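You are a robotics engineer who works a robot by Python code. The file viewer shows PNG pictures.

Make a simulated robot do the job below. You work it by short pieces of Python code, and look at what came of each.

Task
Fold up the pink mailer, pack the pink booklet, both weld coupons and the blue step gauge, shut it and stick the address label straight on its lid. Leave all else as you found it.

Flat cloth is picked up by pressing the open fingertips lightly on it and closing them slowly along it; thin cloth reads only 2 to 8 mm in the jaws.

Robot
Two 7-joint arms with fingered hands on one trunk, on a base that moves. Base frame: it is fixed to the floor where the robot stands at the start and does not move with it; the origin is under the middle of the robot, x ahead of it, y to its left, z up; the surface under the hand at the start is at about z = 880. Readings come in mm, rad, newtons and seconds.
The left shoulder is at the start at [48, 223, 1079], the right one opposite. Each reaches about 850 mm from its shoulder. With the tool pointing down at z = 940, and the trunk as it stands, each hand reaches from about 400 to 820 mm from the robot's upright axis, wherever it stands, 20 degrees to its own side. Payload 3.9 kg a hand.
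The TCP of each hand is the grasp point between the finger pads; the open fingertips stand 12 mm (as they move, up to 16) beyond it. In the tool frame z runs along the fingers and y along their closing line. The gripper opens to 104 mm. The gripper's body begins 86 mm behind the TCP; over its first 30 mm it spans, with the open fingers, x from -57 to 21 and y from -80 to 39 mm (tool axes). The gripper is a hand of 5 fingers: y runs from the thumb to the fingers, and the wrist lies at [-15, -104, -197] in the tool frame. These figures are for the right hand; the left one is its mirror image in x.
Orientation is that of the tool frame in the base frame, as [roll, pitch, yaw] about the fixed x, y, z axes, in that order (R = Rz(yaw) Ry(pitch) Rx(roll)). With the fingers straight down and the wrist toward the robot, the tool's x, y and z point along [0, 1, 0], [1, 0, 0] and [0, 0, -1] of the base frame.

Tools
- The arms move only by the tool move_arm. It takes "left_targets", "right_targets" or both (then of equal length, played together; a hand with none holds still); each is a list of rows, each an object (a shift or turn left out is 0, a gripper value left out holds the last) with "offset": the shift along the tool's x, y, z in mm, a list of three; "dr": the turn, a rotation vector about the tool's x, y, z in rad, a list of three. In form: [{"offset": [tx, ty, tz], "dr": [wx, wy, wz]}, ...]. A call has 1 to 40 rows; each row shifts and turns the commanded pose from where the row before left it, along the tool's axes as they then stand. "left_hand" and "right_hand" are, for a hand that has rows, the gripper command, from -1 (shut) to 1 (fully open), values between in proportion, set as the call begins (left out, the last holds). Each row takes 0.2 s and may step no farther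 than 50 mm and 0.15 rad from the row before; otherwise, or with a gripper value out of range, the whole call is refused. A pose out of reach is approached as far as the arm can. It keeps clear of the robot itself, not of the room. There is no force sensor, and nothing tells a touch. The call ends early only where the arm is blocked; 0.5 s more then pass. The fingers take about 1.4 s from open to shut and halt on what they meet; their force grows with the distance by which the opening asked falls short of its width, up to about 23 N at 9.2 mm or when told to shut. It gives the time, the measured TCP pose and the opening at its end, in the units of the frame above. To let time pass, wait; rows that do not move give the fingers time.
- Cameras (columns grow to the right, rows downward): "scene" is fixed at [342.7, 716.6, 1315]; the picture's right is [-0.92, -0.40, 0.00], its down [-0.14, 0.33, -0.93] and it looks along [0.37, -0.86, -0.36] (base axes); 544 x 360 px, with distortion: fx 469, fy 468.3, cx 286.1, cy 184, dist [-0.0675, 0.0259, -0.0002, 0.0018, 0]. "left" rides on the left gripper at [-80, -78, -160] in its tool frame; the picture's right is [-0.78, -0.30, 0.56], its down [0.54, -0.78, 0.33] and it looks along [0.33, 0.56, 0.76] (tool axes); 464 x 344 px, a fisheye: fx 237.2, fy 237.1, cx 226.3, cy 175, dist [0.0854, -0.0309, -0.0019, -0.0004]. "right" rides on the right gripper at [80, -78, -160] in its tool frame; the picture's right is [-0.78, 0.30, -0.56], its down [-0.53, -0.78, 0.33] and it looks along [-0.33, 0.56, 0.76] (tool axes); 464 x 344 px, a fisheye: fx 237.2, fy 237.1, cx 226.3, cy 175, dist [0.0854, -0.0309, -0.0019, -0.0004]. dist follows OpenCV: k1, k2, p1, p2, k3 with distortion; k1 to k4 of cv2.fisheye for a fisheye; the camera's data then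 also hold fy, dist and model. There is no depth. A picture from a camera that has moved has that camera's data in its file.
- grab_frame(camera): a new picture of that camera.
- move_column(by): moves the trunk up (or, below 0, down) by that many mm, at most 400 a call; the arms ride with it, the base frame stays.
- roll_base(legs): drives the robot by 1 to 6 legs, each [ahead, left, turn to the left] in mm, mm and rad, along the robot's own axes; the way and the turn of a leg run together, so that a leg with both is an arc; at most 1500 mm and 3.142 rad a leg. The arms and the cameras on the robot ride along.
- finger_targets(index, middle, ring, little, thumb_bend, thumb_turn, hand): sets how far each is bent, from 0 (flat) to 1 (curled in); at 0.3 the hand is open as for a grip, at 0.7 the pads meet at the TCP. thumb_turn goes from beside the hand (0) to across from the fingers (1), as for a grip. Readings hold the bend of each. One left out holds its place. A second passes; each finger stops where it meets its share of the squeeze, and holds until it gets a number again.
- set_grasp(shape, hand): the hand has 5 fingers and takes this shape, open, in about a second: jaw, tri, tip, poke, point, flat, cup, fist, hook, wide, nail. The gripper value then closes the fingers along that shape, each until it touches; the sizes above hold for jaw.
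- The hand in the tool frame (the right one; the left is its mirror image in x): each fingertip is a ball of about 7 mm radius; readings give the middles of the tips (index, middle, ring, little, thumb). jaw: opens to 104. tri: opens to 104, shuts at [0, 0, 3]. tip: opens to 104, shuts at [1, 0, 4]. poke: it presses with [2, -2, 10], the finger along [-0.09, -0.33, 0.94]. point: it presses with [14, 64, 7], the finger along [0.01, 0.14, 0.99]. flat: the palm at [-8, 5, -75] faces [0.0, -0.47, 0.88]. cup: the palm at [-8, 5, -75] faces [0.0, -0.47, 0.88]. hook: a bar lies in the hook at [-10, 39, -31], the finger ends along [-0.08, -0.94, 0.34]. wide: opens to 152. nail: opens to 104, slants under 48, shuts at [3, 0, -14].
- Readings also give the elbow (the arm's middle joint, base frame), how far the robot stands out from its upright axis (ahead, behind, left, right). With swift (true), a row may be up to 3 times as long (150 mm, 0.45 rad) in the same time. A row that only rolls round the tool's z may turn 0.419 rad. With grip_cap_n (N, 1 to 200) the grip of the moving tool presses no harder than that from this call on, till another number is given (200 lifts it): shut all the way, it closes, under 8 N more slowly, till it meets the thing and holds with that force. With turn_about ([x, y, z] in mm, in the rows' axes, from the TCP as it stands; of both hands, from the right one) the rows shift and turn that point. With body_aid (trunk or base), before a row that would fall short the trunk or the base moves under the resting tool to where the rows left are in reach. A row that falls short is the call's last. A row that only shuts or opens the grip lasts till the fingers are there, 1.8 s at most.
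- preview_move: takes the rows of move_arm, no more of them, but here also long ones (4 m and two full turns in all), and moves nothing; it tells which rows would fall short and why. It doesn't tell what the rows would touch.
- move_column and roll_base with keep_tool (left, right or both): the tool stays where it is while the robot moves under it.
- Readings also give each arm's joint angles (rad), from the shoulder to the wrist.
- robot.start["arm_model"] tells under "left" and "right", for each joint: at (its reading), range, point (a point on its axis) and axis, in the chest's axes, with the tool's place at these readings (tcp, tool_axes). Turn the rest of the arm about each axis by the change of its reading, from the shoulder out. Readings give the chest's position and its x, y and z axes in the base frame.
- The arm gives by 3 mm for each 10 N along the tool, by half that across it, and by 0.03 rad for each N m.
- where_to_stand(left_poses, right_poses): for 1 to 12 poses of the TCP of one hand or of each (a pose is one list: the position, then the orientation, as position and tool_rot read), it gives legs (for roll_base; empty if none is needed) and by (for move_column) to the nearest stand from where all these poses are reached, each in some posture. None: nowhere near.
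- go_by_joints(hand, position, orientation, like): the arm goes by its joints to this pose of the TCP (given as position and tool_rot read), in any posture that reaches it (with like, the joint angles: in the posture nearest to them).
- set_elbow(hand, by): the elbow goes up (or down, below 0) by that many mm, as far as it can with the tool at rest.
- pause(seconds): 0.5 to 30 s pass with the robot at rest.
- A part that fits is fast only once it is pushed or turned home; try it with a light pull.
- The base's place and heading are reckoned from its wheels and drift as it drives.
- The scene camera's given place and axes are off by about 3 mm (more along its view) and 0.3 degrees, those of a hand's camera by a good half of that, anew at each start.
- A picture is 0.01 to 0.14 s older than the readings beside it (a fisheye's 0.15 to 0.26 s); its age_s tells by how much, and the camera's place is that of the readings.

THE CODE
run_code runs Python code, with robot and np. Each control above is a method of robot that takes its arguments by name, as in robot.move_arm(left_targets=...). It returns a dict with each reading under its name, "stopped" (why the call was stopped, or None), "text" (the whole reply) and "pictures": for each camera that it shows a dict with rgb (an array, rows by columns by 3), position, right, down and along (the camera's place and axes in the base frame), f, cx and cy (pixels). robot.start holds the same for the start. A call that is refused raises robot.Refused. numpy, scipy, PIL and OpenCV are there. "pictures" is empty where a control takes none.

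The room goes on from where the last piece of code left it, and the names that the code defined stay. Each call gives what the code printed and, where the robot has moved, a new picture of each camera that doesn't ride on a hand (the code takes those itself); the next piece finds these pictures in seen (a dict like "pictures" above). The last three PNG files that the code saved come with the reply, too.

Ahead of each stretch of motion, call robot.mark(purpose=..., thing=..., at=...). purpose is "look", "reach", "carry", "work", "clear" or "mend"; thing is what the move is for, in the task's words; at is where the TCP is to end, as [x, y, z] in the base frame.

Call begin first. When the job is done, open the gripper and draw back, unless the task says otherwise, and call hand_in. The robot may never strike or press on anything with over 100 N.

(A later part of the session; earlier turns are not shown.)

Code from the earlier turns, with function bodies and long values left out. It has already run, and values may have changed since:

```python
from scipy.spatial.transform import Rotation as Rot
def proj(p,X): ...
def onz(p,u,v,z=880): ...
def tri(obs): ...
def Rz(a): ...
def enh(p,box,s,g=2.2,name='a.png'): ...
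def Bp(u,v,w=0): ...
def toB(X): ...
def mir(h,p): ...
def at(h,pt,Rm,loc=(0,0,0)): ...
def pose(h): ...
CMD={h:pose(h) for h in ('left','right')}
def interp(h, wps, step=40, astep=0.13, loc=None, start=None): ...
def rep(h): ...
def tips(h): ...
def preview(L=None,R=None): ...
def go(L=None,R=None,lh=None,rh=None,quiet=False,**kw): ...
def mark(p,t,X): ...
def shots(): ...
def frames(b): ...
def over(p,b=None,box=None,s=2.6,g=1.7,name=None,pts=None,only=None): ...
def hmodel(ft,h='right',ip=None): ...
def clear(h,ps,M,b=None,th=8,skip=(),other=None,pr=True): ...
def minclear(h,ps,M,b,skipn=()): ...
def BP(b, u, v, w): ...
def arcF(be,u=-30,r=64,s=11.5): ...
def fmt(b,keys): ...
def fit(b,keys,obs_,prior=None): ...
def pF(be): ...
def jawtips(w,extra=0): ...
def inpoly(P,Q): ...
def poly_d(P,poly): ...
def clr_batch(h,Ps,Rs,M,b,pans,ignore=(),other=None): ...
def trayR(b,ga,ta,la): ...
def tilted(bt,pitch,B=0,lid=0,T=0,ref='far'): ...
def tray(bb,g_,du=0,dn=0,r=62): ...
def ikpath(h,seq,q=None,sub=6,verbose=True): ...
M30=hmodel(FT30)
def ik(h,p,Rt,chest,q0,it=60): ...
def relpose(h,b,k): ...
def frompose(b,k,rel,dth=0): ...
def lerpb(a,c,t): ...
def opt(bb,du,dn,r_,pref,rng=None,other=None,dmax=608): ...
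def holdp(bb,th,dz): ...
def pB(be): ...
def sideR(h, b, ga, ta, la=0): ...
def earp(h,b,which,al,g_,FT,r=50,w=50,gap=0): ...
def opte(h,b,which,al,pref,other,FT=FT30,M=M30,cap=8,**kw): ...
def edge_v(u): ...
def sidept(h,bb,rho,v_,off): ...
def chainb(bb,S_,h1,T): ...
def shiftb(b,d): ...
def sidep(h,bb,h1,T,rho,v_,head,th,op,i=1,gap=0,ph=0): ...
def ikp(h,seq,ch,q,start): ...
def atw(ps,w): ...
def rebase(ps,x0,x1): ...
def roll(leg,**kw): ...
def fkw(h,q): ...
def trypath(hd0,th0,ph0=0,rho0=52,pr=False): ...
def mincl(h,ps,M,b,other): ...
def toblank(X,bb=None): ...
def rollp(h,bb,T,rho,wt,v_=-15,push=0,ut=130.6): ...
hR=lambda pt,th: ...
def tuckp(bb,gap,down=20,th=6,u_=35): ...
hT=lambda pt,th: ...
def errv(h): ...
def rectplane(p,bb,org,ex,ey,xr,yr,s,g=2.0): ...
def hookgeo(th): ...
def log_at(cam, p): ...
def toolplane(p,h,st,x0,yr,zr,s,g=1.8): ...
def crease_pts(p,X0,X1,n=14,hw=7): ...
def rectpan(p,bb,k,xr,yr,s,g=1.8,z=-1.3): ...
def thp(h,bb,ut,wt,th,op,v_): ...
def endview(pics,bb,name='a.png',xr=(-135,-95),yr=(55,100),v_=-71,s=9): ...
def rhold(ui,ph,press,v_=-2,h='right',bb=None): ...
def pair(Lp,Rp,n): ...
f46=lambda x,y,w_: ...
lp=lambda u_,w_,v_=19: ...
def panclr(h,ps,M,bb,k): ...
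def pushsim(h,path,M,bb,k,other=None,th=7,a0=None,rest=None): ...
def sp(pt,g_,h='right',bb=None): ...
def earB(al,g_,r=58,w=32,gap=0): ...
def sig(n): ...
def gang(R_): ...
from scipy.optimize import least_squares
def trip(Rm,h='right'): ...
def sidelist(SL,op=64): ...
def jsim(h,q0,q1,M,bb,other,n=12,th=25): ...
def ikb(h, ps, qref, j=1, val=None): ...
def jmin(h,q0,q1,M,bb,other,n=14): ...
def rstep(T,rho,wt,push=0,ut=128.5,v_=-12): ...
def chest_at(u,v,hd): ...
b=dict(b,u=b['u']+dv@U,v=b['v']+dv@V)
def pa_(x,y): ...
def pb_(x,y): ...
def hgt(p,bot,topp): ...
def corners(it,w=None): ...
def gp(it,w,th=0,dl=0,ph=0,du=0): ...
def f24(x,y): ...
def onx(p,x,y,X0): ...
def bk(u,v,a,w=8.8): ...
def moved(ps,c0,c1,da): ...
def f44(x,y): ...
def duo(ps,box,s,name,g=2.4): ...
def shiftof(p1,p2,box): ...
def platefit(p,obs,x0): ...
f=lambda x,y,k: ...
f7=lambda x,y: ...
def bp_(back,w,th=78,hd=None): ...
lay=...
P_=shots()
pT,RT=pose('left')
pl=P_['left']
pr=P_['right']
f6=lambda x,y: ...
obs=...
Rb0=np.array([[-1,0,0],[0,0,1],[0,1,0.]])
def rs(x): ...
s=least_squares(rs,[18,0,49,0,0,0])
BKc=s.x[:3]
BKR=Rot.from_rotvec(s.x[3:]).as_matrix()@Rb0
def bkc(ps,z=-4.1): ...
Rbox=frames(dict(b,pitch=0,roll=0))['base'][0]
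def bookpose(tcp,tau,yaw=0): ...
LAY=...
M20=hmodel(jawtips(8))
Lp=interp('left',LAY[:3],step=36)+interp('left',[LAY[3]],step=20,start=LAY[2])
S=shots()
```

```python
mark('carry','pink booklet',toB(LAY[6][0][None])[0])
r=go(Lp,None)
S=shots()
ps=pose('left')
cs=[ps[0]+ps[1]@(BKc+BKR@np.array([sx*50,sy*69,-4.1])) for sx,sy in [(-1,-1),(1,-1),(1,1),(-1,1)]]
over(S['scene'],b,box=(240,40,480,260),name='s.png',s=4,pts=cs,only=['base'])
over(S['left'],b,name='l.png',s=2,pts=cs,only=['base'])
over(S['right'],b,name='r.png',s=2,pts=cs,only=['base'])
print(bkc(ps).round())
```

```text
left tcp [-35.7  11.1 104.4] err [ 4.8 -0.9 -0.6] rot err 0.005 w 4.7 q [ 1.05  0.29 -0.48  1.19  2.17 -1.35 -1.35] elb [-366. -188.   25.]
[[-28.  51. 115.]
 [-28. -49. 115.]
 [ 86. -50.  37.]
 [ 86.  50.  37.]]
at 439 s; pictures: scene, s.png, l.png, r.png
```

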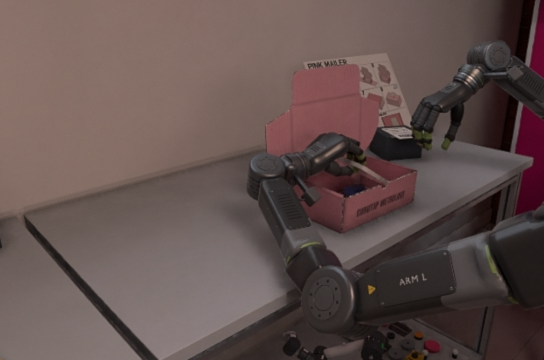

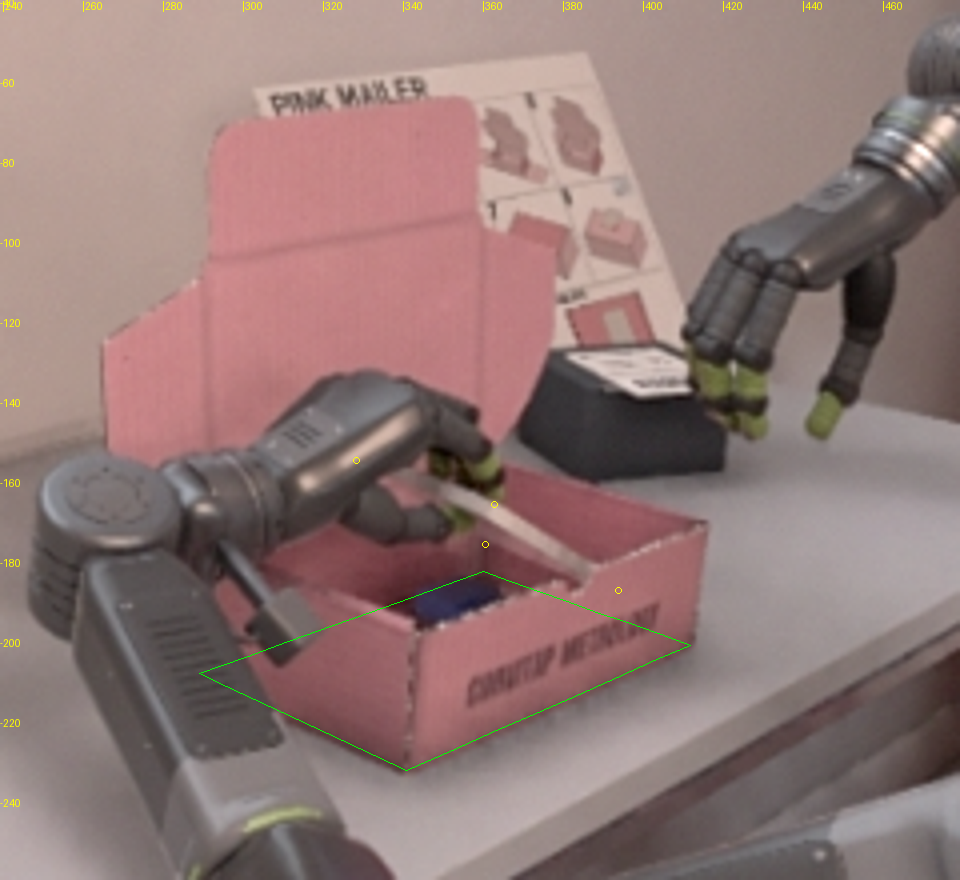

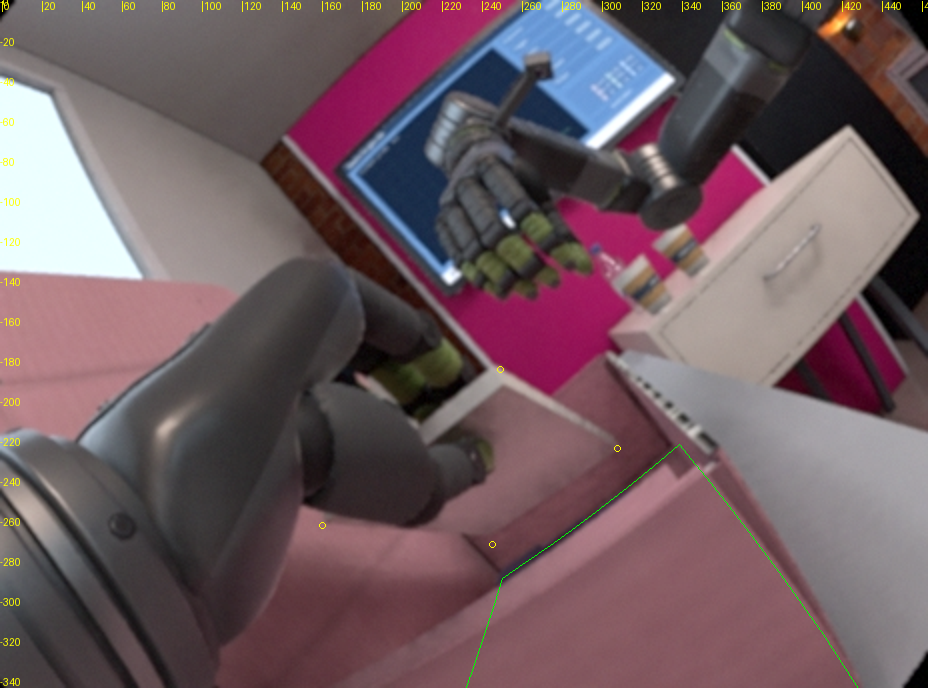

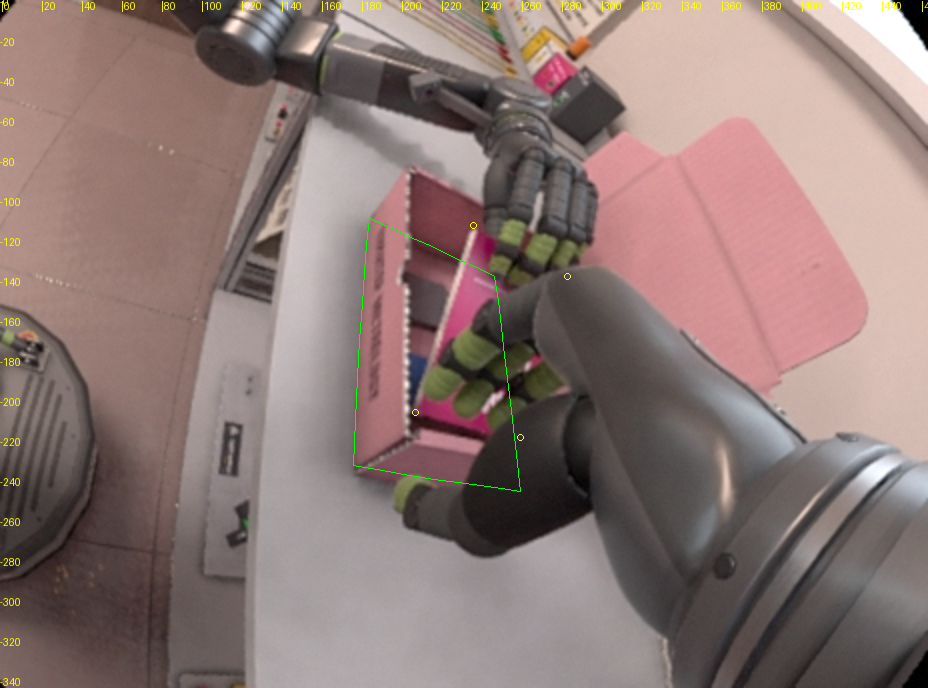

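```python
Lq=interp('left',[LAY[4]],step=10)
r=go(Lq,None)
S=shots()
ps=pose('left')
cs=[ps[0]+ps[1]@(BKc+BKR@np.array([sx*50,sy*69,-4.1])) for sx,sy in [(-1,-1),(1,-1),(1,1),(-1,1)]]
over(S['scene'],b,box=(240,40,480,260),name='s.png',s=4,pts=cs,only=['base'])
over(S['right'],b,box=(150,60,330,260),name='r.png',s=4.5,pts=cs,only=['base'])
print(bkc(ps).round())
```

```text
left tcp [-34.3  11.9  85.4] err [ 3.2  0.3 -0.6] rot err 0.005 w 4.7 q [ 1.04  0.28 -0.48  1.16  2.16 -1.36 -1.39] elb [-364. -195.   22.]
[[-27.  51.  96.]
 [-27. -49.  96.]
 [ 86. -49.  16.]
 [ 86.  51.  17.]]
at 440 s; pictures: scene, s.png, r.png
```

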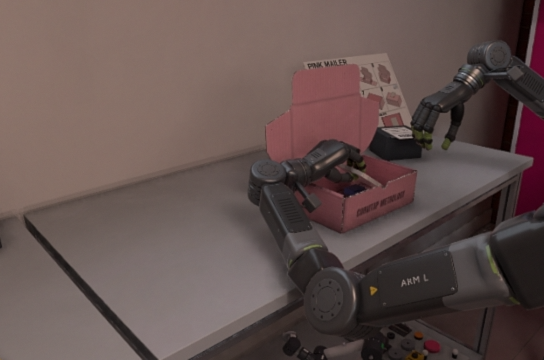

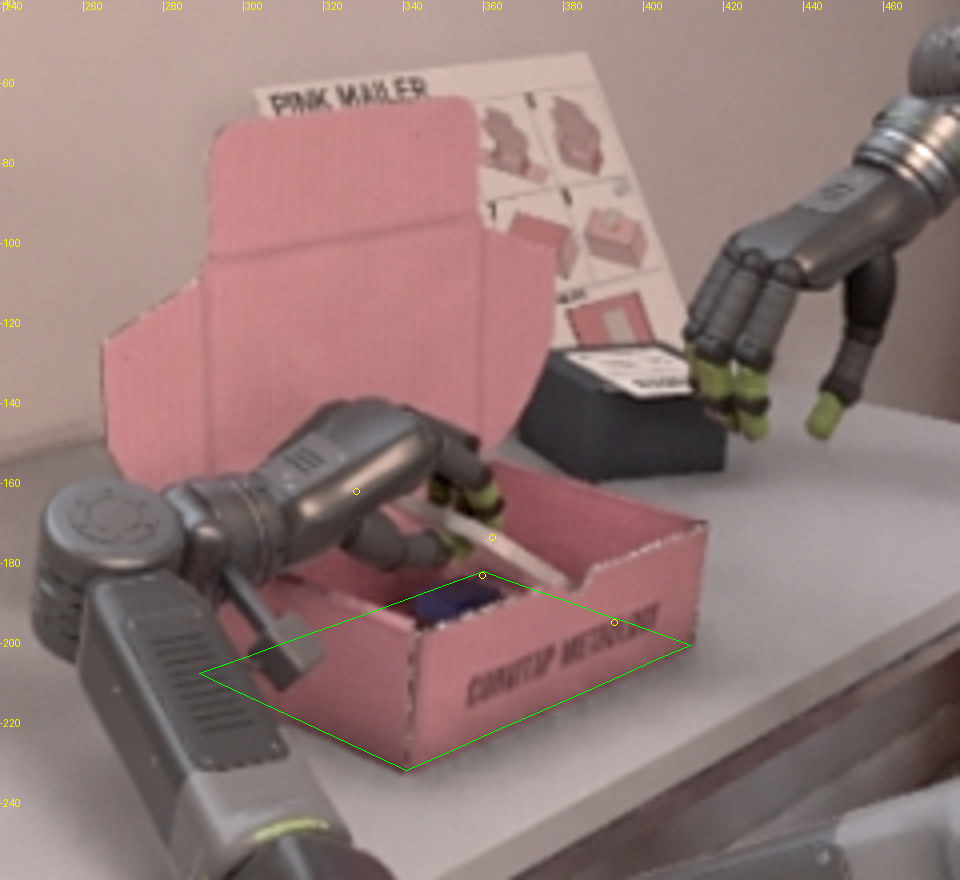

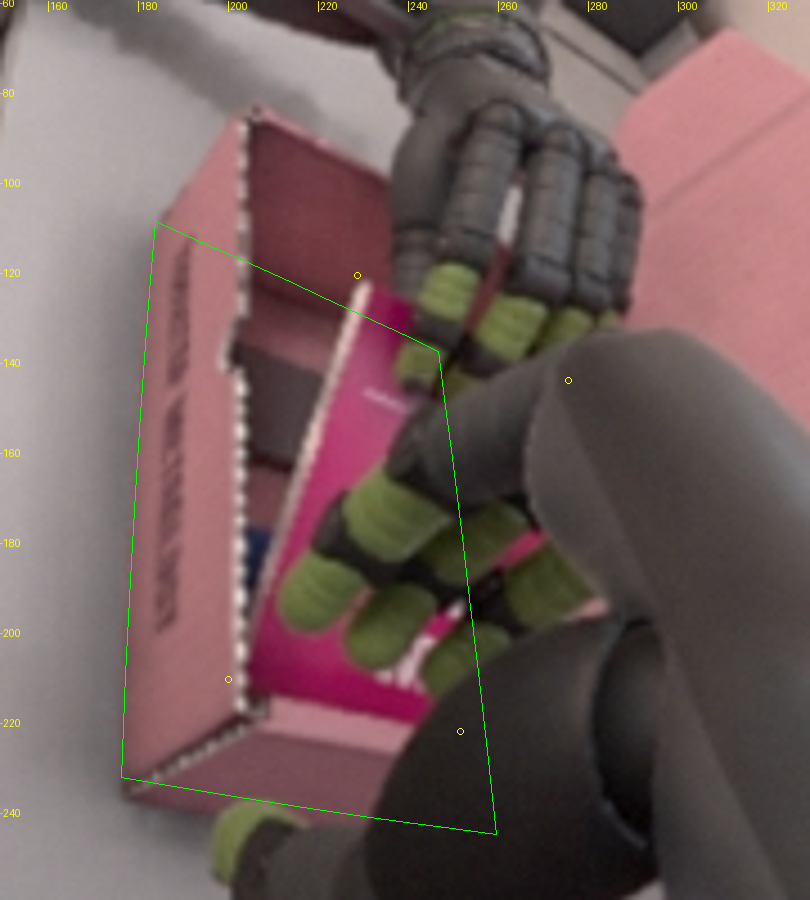

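```python
Mh=hmodel(jawtips(8))
for k in (4,5,6):
    print(k,clear('left',LAY[k],Mh,b,14))
for w_ in (40,60,76):
    print(w_,clear('left',LAY[6],hmodel(jawtips(w_)),b,14))
    t=jawtips(w_)*[-1,1,1]; print(toblank(toB(LAY[6][0]+t@LAY[6][1].T)).round())
print(toblank(tips('left')).round() if tips('left') is not None else None)
```

```text
4 ['oL/wrist 8', 'oL/th 12', 'sL/th 7', 'sL/wrist 8', 'iL/th 8']
5 ['oL/th 7', 'oL/wrist 13', 'sL/th 3', 'sL/wrist 13', 'iL/th 4']
6 ['oL/th 8', 'sL/th 3', 'sL/wrist 14', 'iL/th 4']
40 ['oL/th 8', 'sL/th 2', 'sL/wrist 14', 'iL/th 1']
[[  0. -27.  69.]
 [  3. -10.  71.]
 [  3.   6.  76.]
 [ -4.  21.  89.]
 [-40. -11.  35.]]
60 ['eFL/th 13', 'oL/th 8', 'sL/th 0', 'sL/wrist 14', 'iL/th -1']
[[  8. -29.  76.]
 [ 10. -12.  77.]
 [ 11.   4.  83.]
 [  1.  19.  96.]
 [-47.  -9.  28.]]
76 ['base/tt 12', 'eFL/th 11', 'oL/th 8', 'sL/th -1', 'sL/wrist 14', 'iL/th -2']
[[ 13. -30.  82.]
 [ 16. -13.  83.]
 [ 16.   3.  89.]
 [  6.  18. 102.]
 [-54.  -8.  23.]]
[[  0. -24.  90.]
 [  2.  -6.  92.]
 [ -1.  11.  97.]
 [-11.  25. 104.]
 [-10. -14.  77.]]
at 440 s; pictures: none, as the robot has not moved
```

```python
Lq=interp('left',[LAY[5],LAY[6]],step=10)
r=go(Lq,None,lh=-1,grip_cap_n=6)
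S=shots()
over(S['scene'],b,box=(240,40,480,260),name='s.png',s=4,only=['base'])
over(S['right'],b,box=(150,60,330,260),name='r.png',s=4.5,only=['base'])
over(S['left'],b,name='l.png',s=2,only=['base'])
print(toblank(tips('left')).round())
```

```text
left tcp [-45.1  12.7  58.3] err [ 4.3 -0.5  1.3] rot err 0.011 w 5.5 q [ 1.12  0.34 -0.59  1.2   2.02 -1.4  -1.28] elb [-377. -180.   43.]
[[ -9. -24.  62.]
 [ -7.  -7.  65.]
 [ -9.  10.  68.]
 [-15.  25.  78.]
 [-25. -13.  47.]]
at 442 s; pictures: scene, s.png, r.png, l.png
```

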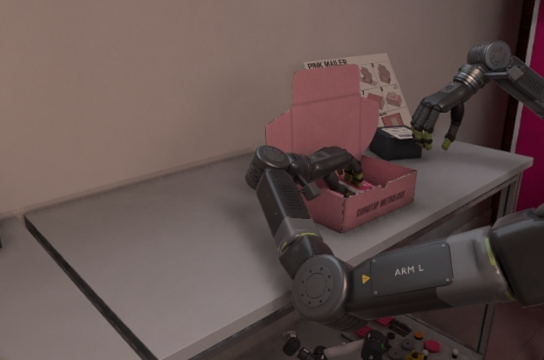

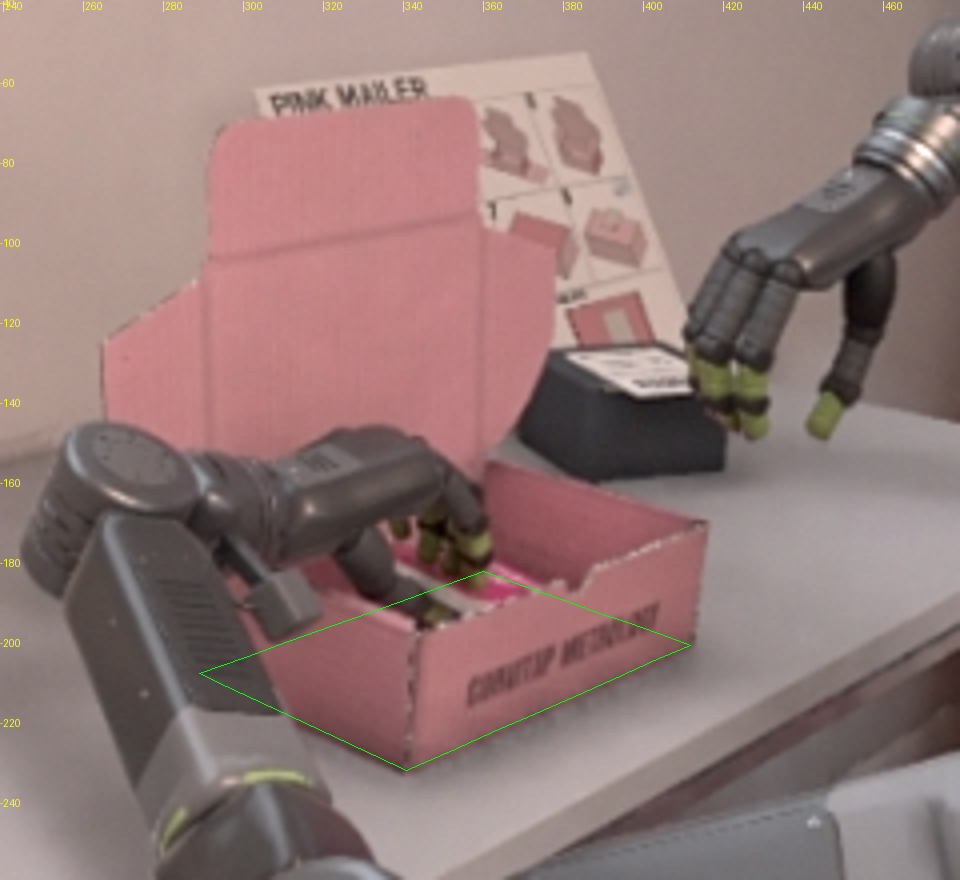

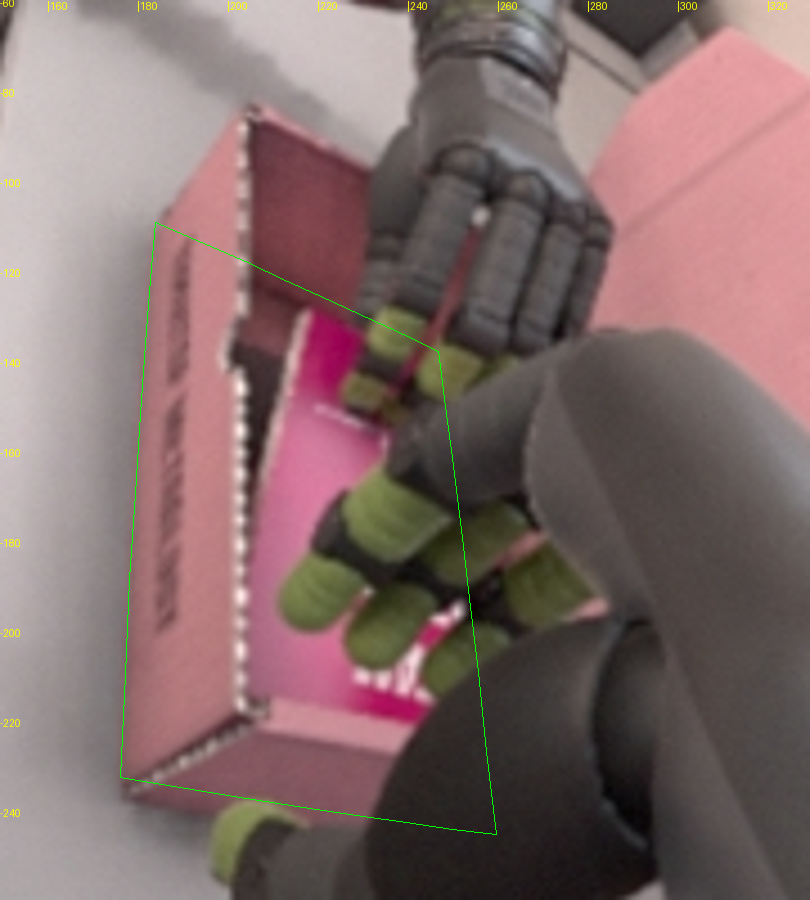

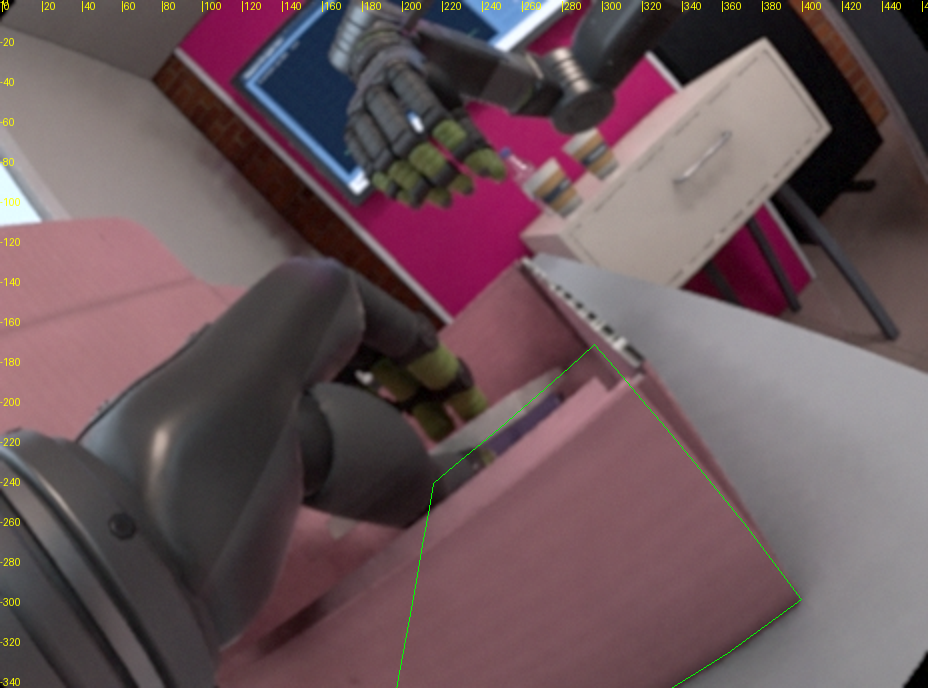

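```python
mark('clear','pink booklet',toB(LAY[6][0][None])[0])
r=go([CMD['left']],None,lh=0.46,grip_cap_n=6)
S=shots()
over(S['scene'],b,box=(240,40,480,260),name='s.png',s=4,only=['base'])
over(S['right'],b,box=(150,60,330,260),name='r.png',s=4.5,only=['base'])
over(S['left'],b,name='l.png',s=2,only=['base'])
print(toblank(tips('left')).round())
```

```text
left tcp [-46.   12.   56.2] err [ 3.4 -1.3 -0.8] rot err 0.003 w 75.0 q [ 1.13  0.36 -0.63  1.2   2.04 -1.38 -1.28] elb [-387. -183.   46.]
[[ 15. -31.  82.]
 [ 18. -13.  84.]
 [ 16.   2.  89.]
 [ 11.  16. 103.]
 [-52.  -9.  24.]]
at 444 s; pictures: scene, s.png, r.png, l.png
```

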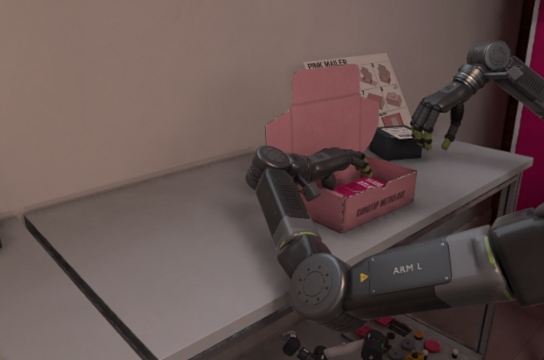

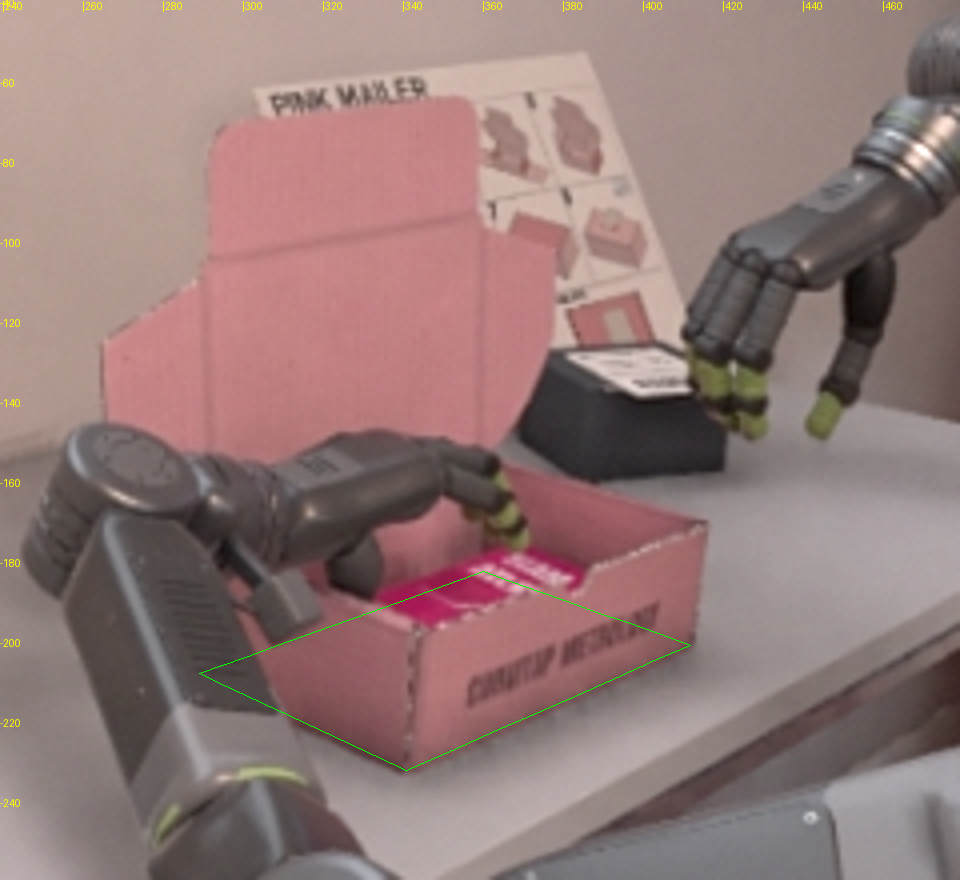

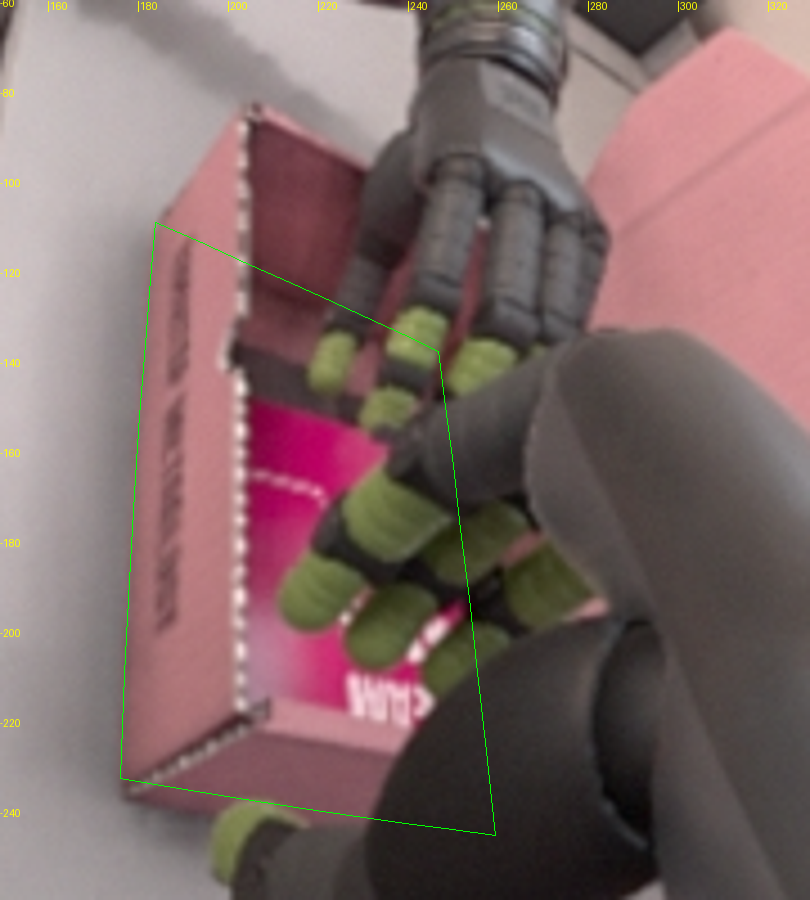

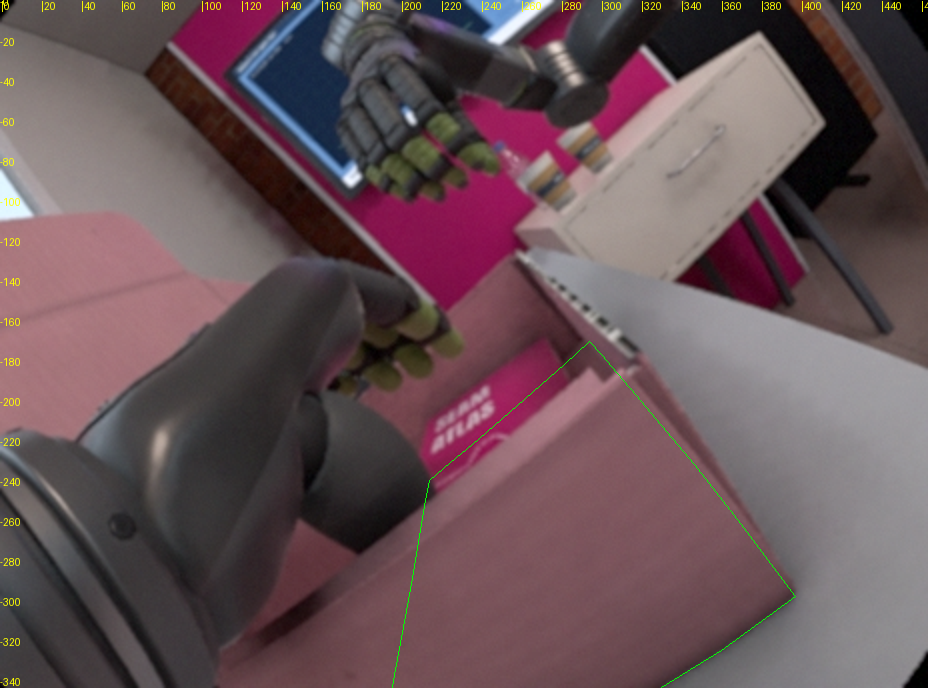

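```python
over(S['left'],b,box=(190,120,330,260),name='l.png',s=6,only=['iR','F','sR'])
for z in (22,26,30,35,40):
    try:
        print(z, toblank(onz(S['left'],273,169.5,z)).round(), toblank(onz(S['right'],206,148.5,z)).round(), toblank(onz(S['right'],229,153.5,z)).round(), toblank(onz(S['scene'],371,175.5,z)).round())
    except Exception as e: print(e)
```

```text
22 [[ -129. -3200.    22.]] [[1405.  463.   22.]] [[1617.  436.   22.]] [[ 1548. -2588.    22.]]
26 [[ -126. -3187.    26.]] [[1401.  460.   26.]] [[1613.  434.   26.]] [[ 1544. -2578.    26.]]
30 [[ -123. -3173.    30.]] [[1398.  457.   30.]] [[1609.  431.   30.]] [[ 1540. -2567.    30.]]
35 [[ -119. -3157.    35.]] [[1393.  454.   35.]] [[1604.  428.   35.]] [[ 1535. -2555.    35.]]
40 [[ -115. -3140.    40.]] [[1389.  450.   40.]] [[1598.  424.   40.]] [[ 1530. -2542.    40.]]
at 444 s; pictures: l.png
```

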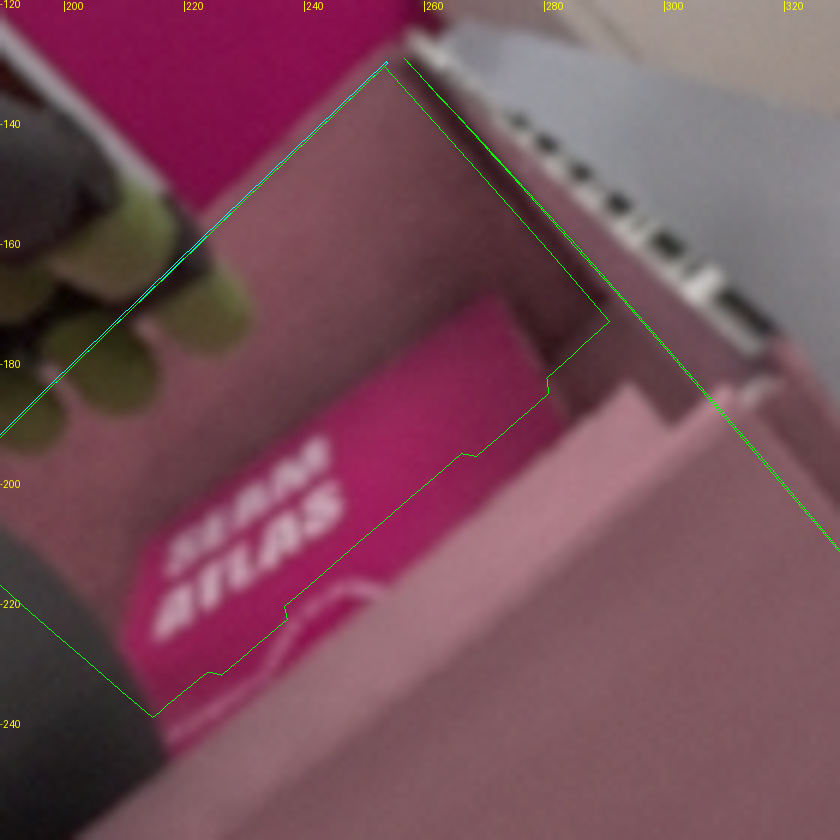

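```python
def obz(p,x,y,w): return toblank(toB(onz(p,x,y,880+w)[None]))[0].round(1)
for z in (20,26,30,35,40,45):
    print(z, obz(S['left'],272,168,z),obz(S['left'],214,208,z), obz(S['right'],206,148.5,z), obz(S['right'],229,153.5,z), obz(S['scene'],367,175.5,z))
```

```text
20 [142.1 -56.8  20. ] [200.9  72.2  20. ] [-28.2 -39.9  20. ] [-37.2   9.7  20. ] [134.3  70.5  20. ]
26 [121.1 -58.3  26. ] [176.2  62.7  26. ] [-22.7 -43.8  26. ] [-31.5   4.7  26. ] [121.5  60.1  26. ]
30 [107.  -59.2  30. ] [159.7  56.3  30. ] [-19.  -46.3  30. ] [-27.8   1.5  30. ] [112.9  53.2  30. ]
35 [ 89.5 -60.4  35. ] [139.1  48.3  35. ] [-14.5 -49.5  35. ] [-23.   -2.7  35. ] [102.2  44.5  35. ]
40 [ 72.  -61.6  40. ] [118.5  40.4  40. ] [ -9.9 -52.7  40. ] [-18.3  -6.8  40. ] [91.5 35.9 40. ]
45 [ 54.5 -62.8  45. ] [97.9 32.4 45. ] [ -5.4 -55.9  45. ] [-13.6 -10.9  45. ] [80.8 27.2 45. ]
at 444 s; pictures: none, as the robot has not moved
```

```python
over(S['scene'],b,box=(320,140,430,220),name='s.png',s=9,only=['iR','F','B'])
enh(S['right'],(190,125,270,230),9,1.7,'r.png')
enh(S['left'],(195,150,305,250),8,2.6,'l.png')
```

```text
at 444 s; pictures: s.png, r.png, l.png
```

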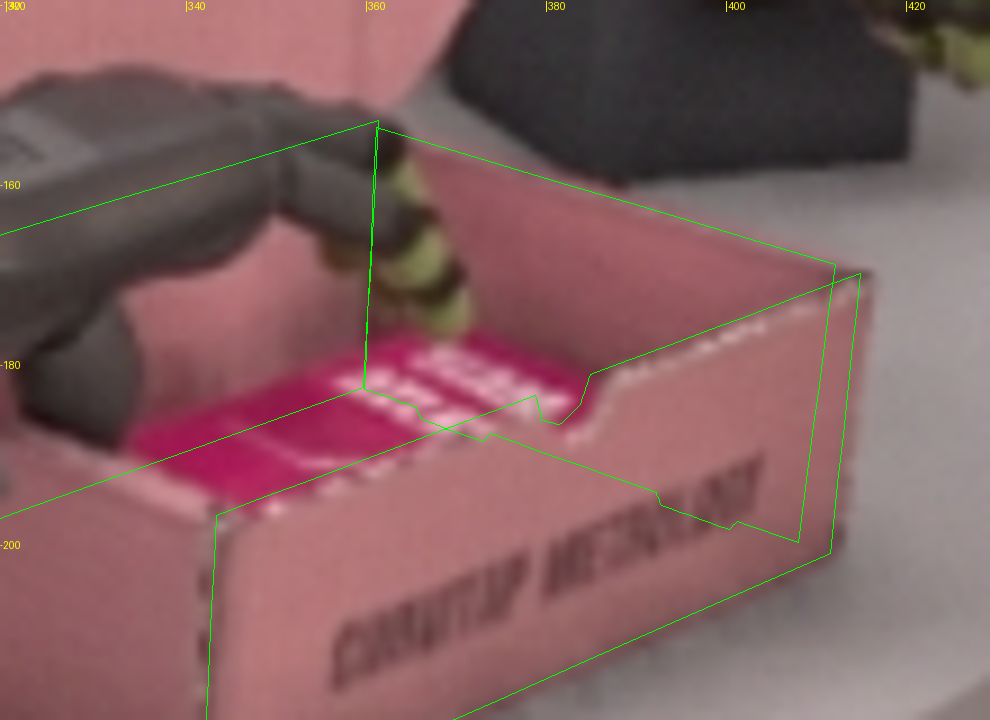

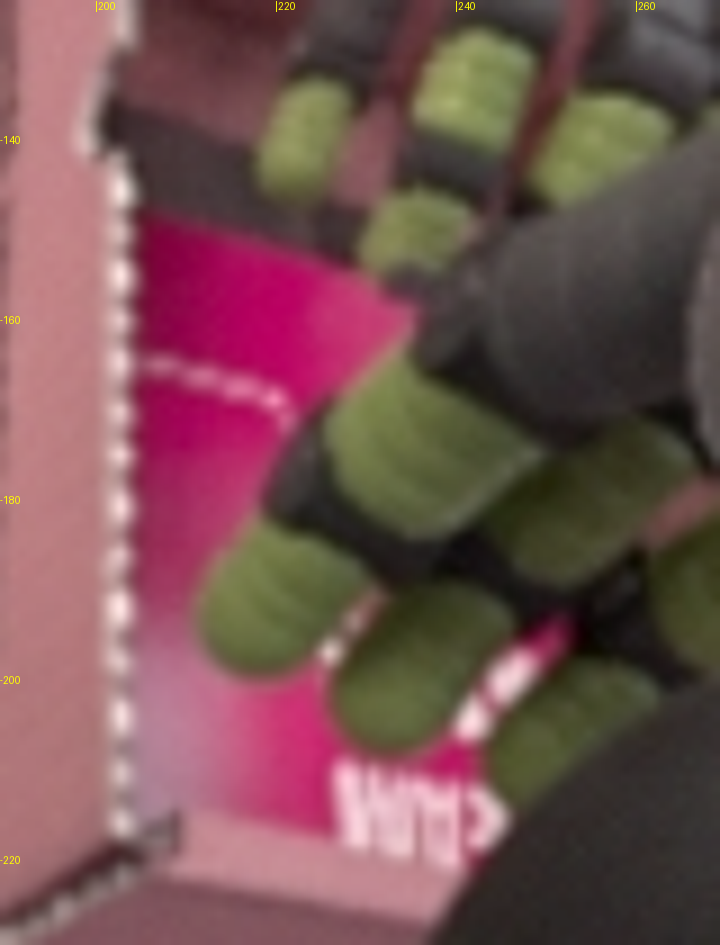

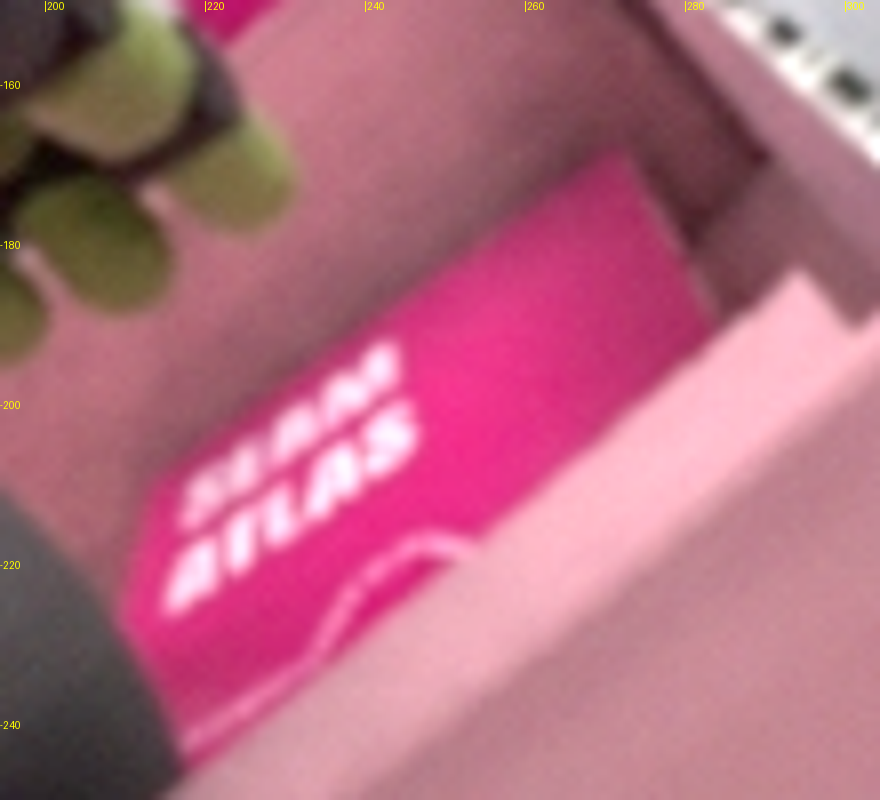

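```python
def bkfit(obs,x0=(35,0,30,0,0,0),prior=(0.001,0.001,0.001,0.01,0.01,0.01)):
    def cor(x):
        Rm=Rot.from_euler('xyz',x[3:],degrees=True).as_matrix()
        return np.array([Bp(*BP(b,*(np.array(x[:3])+Rm@[sx*69,sy*50,0]))) for sx,sy in [(-1,-1),(1,-1),(1,1),(-1,1)]])
    def rs(x):
        C=cor(x); r=[]
        for p,i,j,px,py in obs:
            if j is None: r+=list(proj(p,C[i])[0]-[px,py])
            else:
                P=proj(p,np.linspace(C[i],C[j],60)); k=np.argmin(np.linalg.norm(P-[px,py],axis=1)); k=min(k,58); d=P[k+1]-P[k]; d/=np.linalg.norm(d)
                r.append(d[0]*(py-P[k][1])-d[1]*(px-P[k][0]))
        return np.r_[r,(np.array(x)-x0)*prior]
    s=least_squares(rs,x0); print(s.x.round(1),s.fun[:-6].round(1)); print(toblank(toB(cor(s.x))).round()); return s.x
L_,R_,Sc=S['left'],S['right'],S['scene']
obsb=[(L_,1,None,272.5,167.5),(L_,2,None,213.5,209.5),(L_,0,1,283,190),(L_,2,3,209.5,225),(Sc,2,3,333,188),(Sc,2,3,350,181.5),(Sc,1,2,385,181),(Sc,1,2,374,176.5),(R_,3,0,205,147.5),(R_,3,0,229,154)]
x=bkfit(obsb)
x=bkfit(obsb,prior=(0.001,0.001,0.001,1,1,0.01))
print(toblank(toB(tri([(L_,243.5,193),(Sc,382,184)])[0][None])) if False else '')
```

```text
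[39.7 -7.2 30.6  6.9 -3.8 -2.1] [-0.   0.9 -0.4  0.2 -0.   1.1  0.3 -0.1 -0.8 -1.7 -0.9  0.2]
[[-31. -54.  20.]
 [107. -59.  29.]
 [110.  40.  41.]
 [-28.  45.  32.]]
[46.  -8.  33.1  3.6 -0.4 -0.4] [-2.  -0.7  1.4  1.5  0.3  2.3 -0.4  0.1 -1.3 -1.3 -1.4  0.3]
[[-23. -57.  30.]
 [115. -58.  30.]
 [115.  41.  37.]
 [-23.  42.  36.]]
at 444 s; pictures: none, as the robot has not moved
```

```python
Rc=CMD['left'][1]; Rbx=frames(dict(b,w=0))['base'][0]
print((Rbx.T@Rc).round(2))
w_=40; TH=jawtips(w_)[4]; Mh=hmodel(jawtips(w_))
Rd=Rbx@Rot.from_euler('y',8,degrees=True).as_matrix()@Rbx.T@Rc
print((Rbx.T@Rd).round(2))
tp=lambda pt,Rm: at('left',BP(b,*pt),Rm,TH)
D=[tp((-28,-11,62),Rc),tp((56,-6,54),Rd),tp((56,-6,37),Rd),tp((31,-2,36),Rd),tp((20,-8,70),Rd)]
for p in D: print(toblank(toB(p[0][None])).round(),clear('left',p,Mh,b,18,other=(pose('right'),M30)))
Lq=interp('left',D,step=25); preview(Lq,None)
```

```text
[[ 0.14  0.73  0.66]
 [ 0.98 -0.18 -0.  ]
 [ 0.12  0.65 -0.75]]
[[ 0.15  0.82  0.55]
 [ 0.98 -0.18 -0.  ]
 [ 0.1   0.55 -0.83]]
[[-11. -16.  84.]] []
[[ 76. -11.  74.]] ['lid/wrist 16', 'dL/wrist 16', 'eFR/t0 12', 'eFR/t1 16', 'eBR/t2 16', 'oR/t1 10', 'oR/t2 11', 'sR/t1 1', 'sR/t2 2', 'iR/t1 -0', 'iR/t2 2']
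[[ 76. -11.  57.]] ['lid/wrist 16', 'dL/wrist 16', 'eFR/t1 8', 'eFR/t0 10', 'eBR/t2 7', 'eBR/t1 11', 'oR/t2 9', 'oR/t1 10', 'sR/f2 2', 'sR/f1 5', 'iR/t2 -2', 'iR/t1 -1']
[[51. -7. 56.]] ['dL/wrist 12']
[[ 40. -13.  90.]] []
11 rows: every row is in reach
left fingertips at the last pose, as now bent (base frame): [[545.0, -299.0, 989.0], [559.0, -308.0, 990.0], [573.0, -315.0, 995.0], [588.0, -318.0, 1009.0], [597.0, -242.0, 940.0]]
at 444 s; pictures: scene
```

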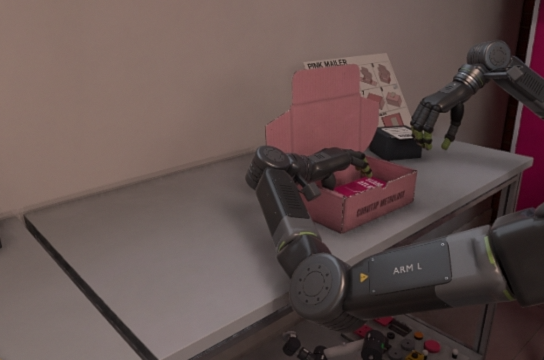

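```python
w_=8; TH=jawtips(w_)[4]; Mh=hmodel(jawtips(w_))
D=[tp((-22,-11,70),Rc),tp((52,-6,54),Rd),tp((52,-6,37.5),Rd),tp((27,-2,36.5),Rd),tp((16,-8,70),Rd)]
for p in D: print(toblank(toB(p[0][None])).round(),clear('left',p,Mh,b,18,other=(pose('right'),M30)))
print(toblank(toB(D[2][0]+(jawtips(w_)*[-1,1,1])@D[2][1].T)).round())
Lq=interp('left',D,step=25)
for p in Lq[:4]: print(toblank(toB(p[0][None])).round(), toblank(toB((p[0]+p[1]@mir('left',jawtips(75)[4]))[None])).round(),clear('left',p,hmodel(jawtips(75)),b,8))
```

```text
[[-16. -13.  81.]] []
[[60. -8. 64.]] ['lid/wrist 17', 'dL/wrist 13']
[[60. -8. 47.]] ['lid/wrist 16', 'dL/wrist 12']
[[35. -4. 46.]] ['dL/wrist 8']
[[ 24. -10.  80.]] ['dL/wrist 15']
[[ 70. -16.  49.]
 [ 73.   1.  50.]
 [ 74.  16.  56.]
 [ 71.  31.  68.]
 [ 52.  -6.  37.]]
[[-16. -13.  81.]] [[-46.  -5.  47.]] []
[[  3. -12.  76.]] [[-28.  -4.  44.]] []
[[ 22. -11.  72.]] [[-11.  -2.  41.]] []
[[41. -9. 68.]] [[ 7. -1. 38.]] []
at 444 s; pictures: none, as the robot has not moved
```

```python
D[0]=tp((-22,-11,76),Rc); D[1]=tp((52,-7,56),Rd)
mark('work','pink booklet',toB(D[3][0][None])[0])
Lq=interp('left',D[:2],step=22)+interp('left',[D[2]],step=9,start=D[1])
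r=go(Lq,None,lh=8/52-1,grip_cap_n=200)
S=shots()
over(S['scene'],b,box=(320,140,430,220),name='s.png',s=9,only=['iR','F','B'])
over(S['left'],b,name='l.png',s=2,only=['base'])
print(toblank(tips('left')).round(1))
```

```text
left tcp [36.7  7.3 47. ] err [ 3.1 -2.2 -0.2] rot err 0.002 w 8.1 q [ 1.22  0.19 -0.74  1.13  1.86 -1.3  -1.17] elb [-328. -164.   66.]
[[ 74.2 -17.9  48.8]
 [ 76.1  -1.4  50.3]
 [ 76.7  14.4  56.2]
 [ 73.6  28.2  68.8]
 [ 56.8  -8.6  39.8]]
at 446 s; pictures: scene, s.png, l.png
```

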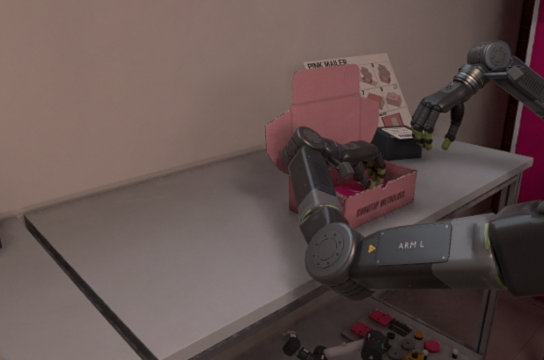

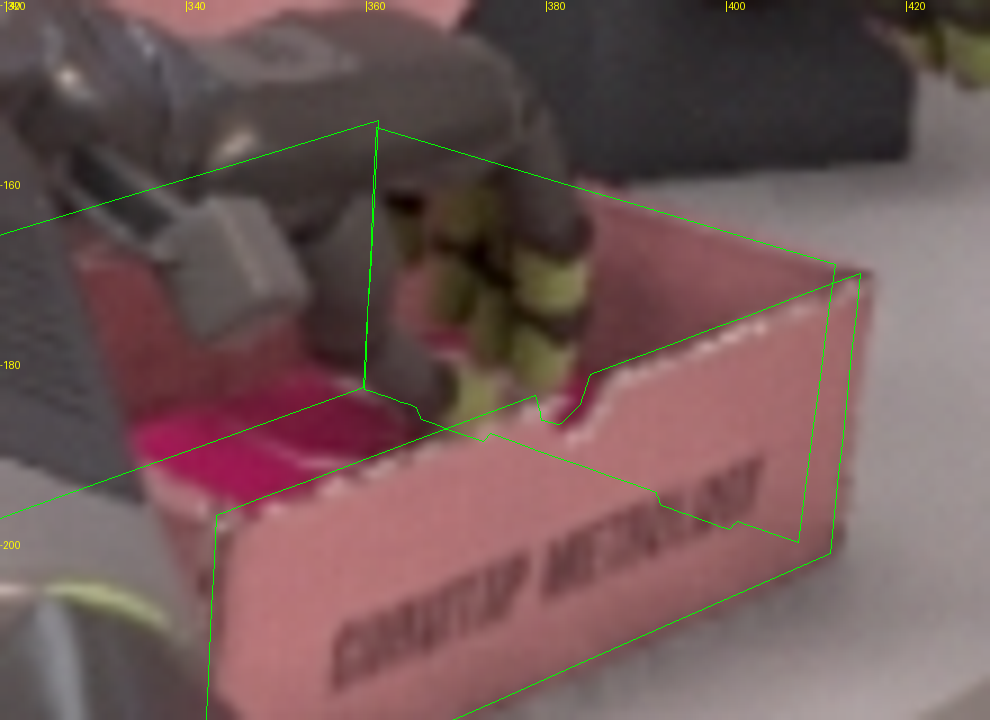

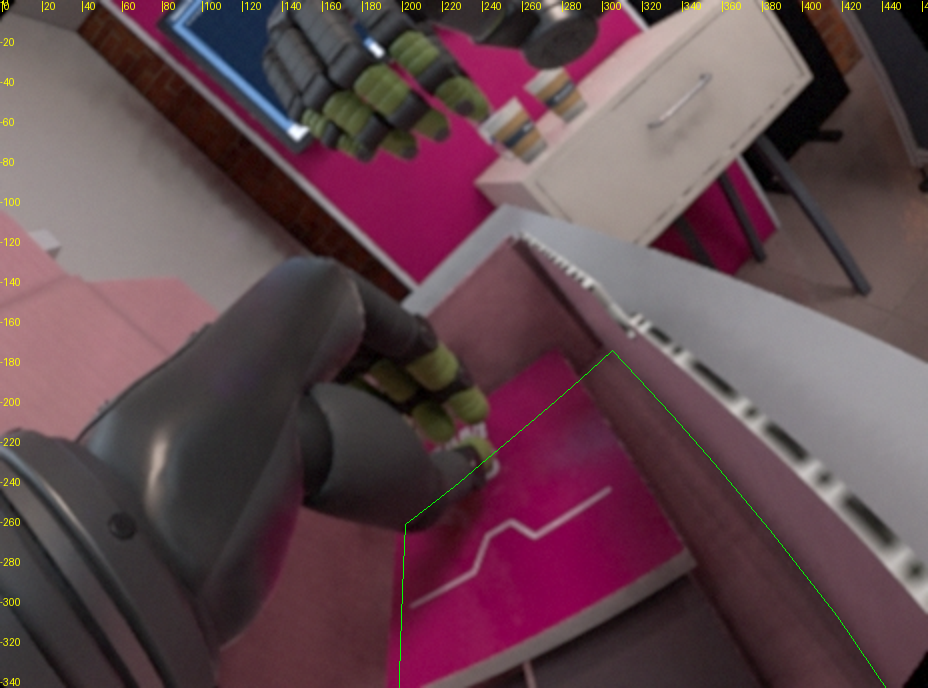

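```python
L2=S['left']
enh(L2,(180,150,360,344),5,2.4,'l.png')
obs2=obsb+[(L2,1,None,279,174),(L2,0,None,340.5,273.5),(L2,3,0,210,342),(L2,2,3,196,300)]
x=bkfit(obs2)
```

```text
[47.2 -8.5 33.   6.3  0.6 -0.1] [-0.3  0.9  1.2  0.4 -0.6  1.4 -1.4 -0.6 -1.2 -1.8 -0.5  0.3 -1.  -0.
  0.3  0.2 -0.  -0.2]
[[-22. -58.  28.]
 [116. -58.  27.]
 [116.  41.  38.]
 [-22.  41.  39.]]
at 446 s; pictures: l.png
```

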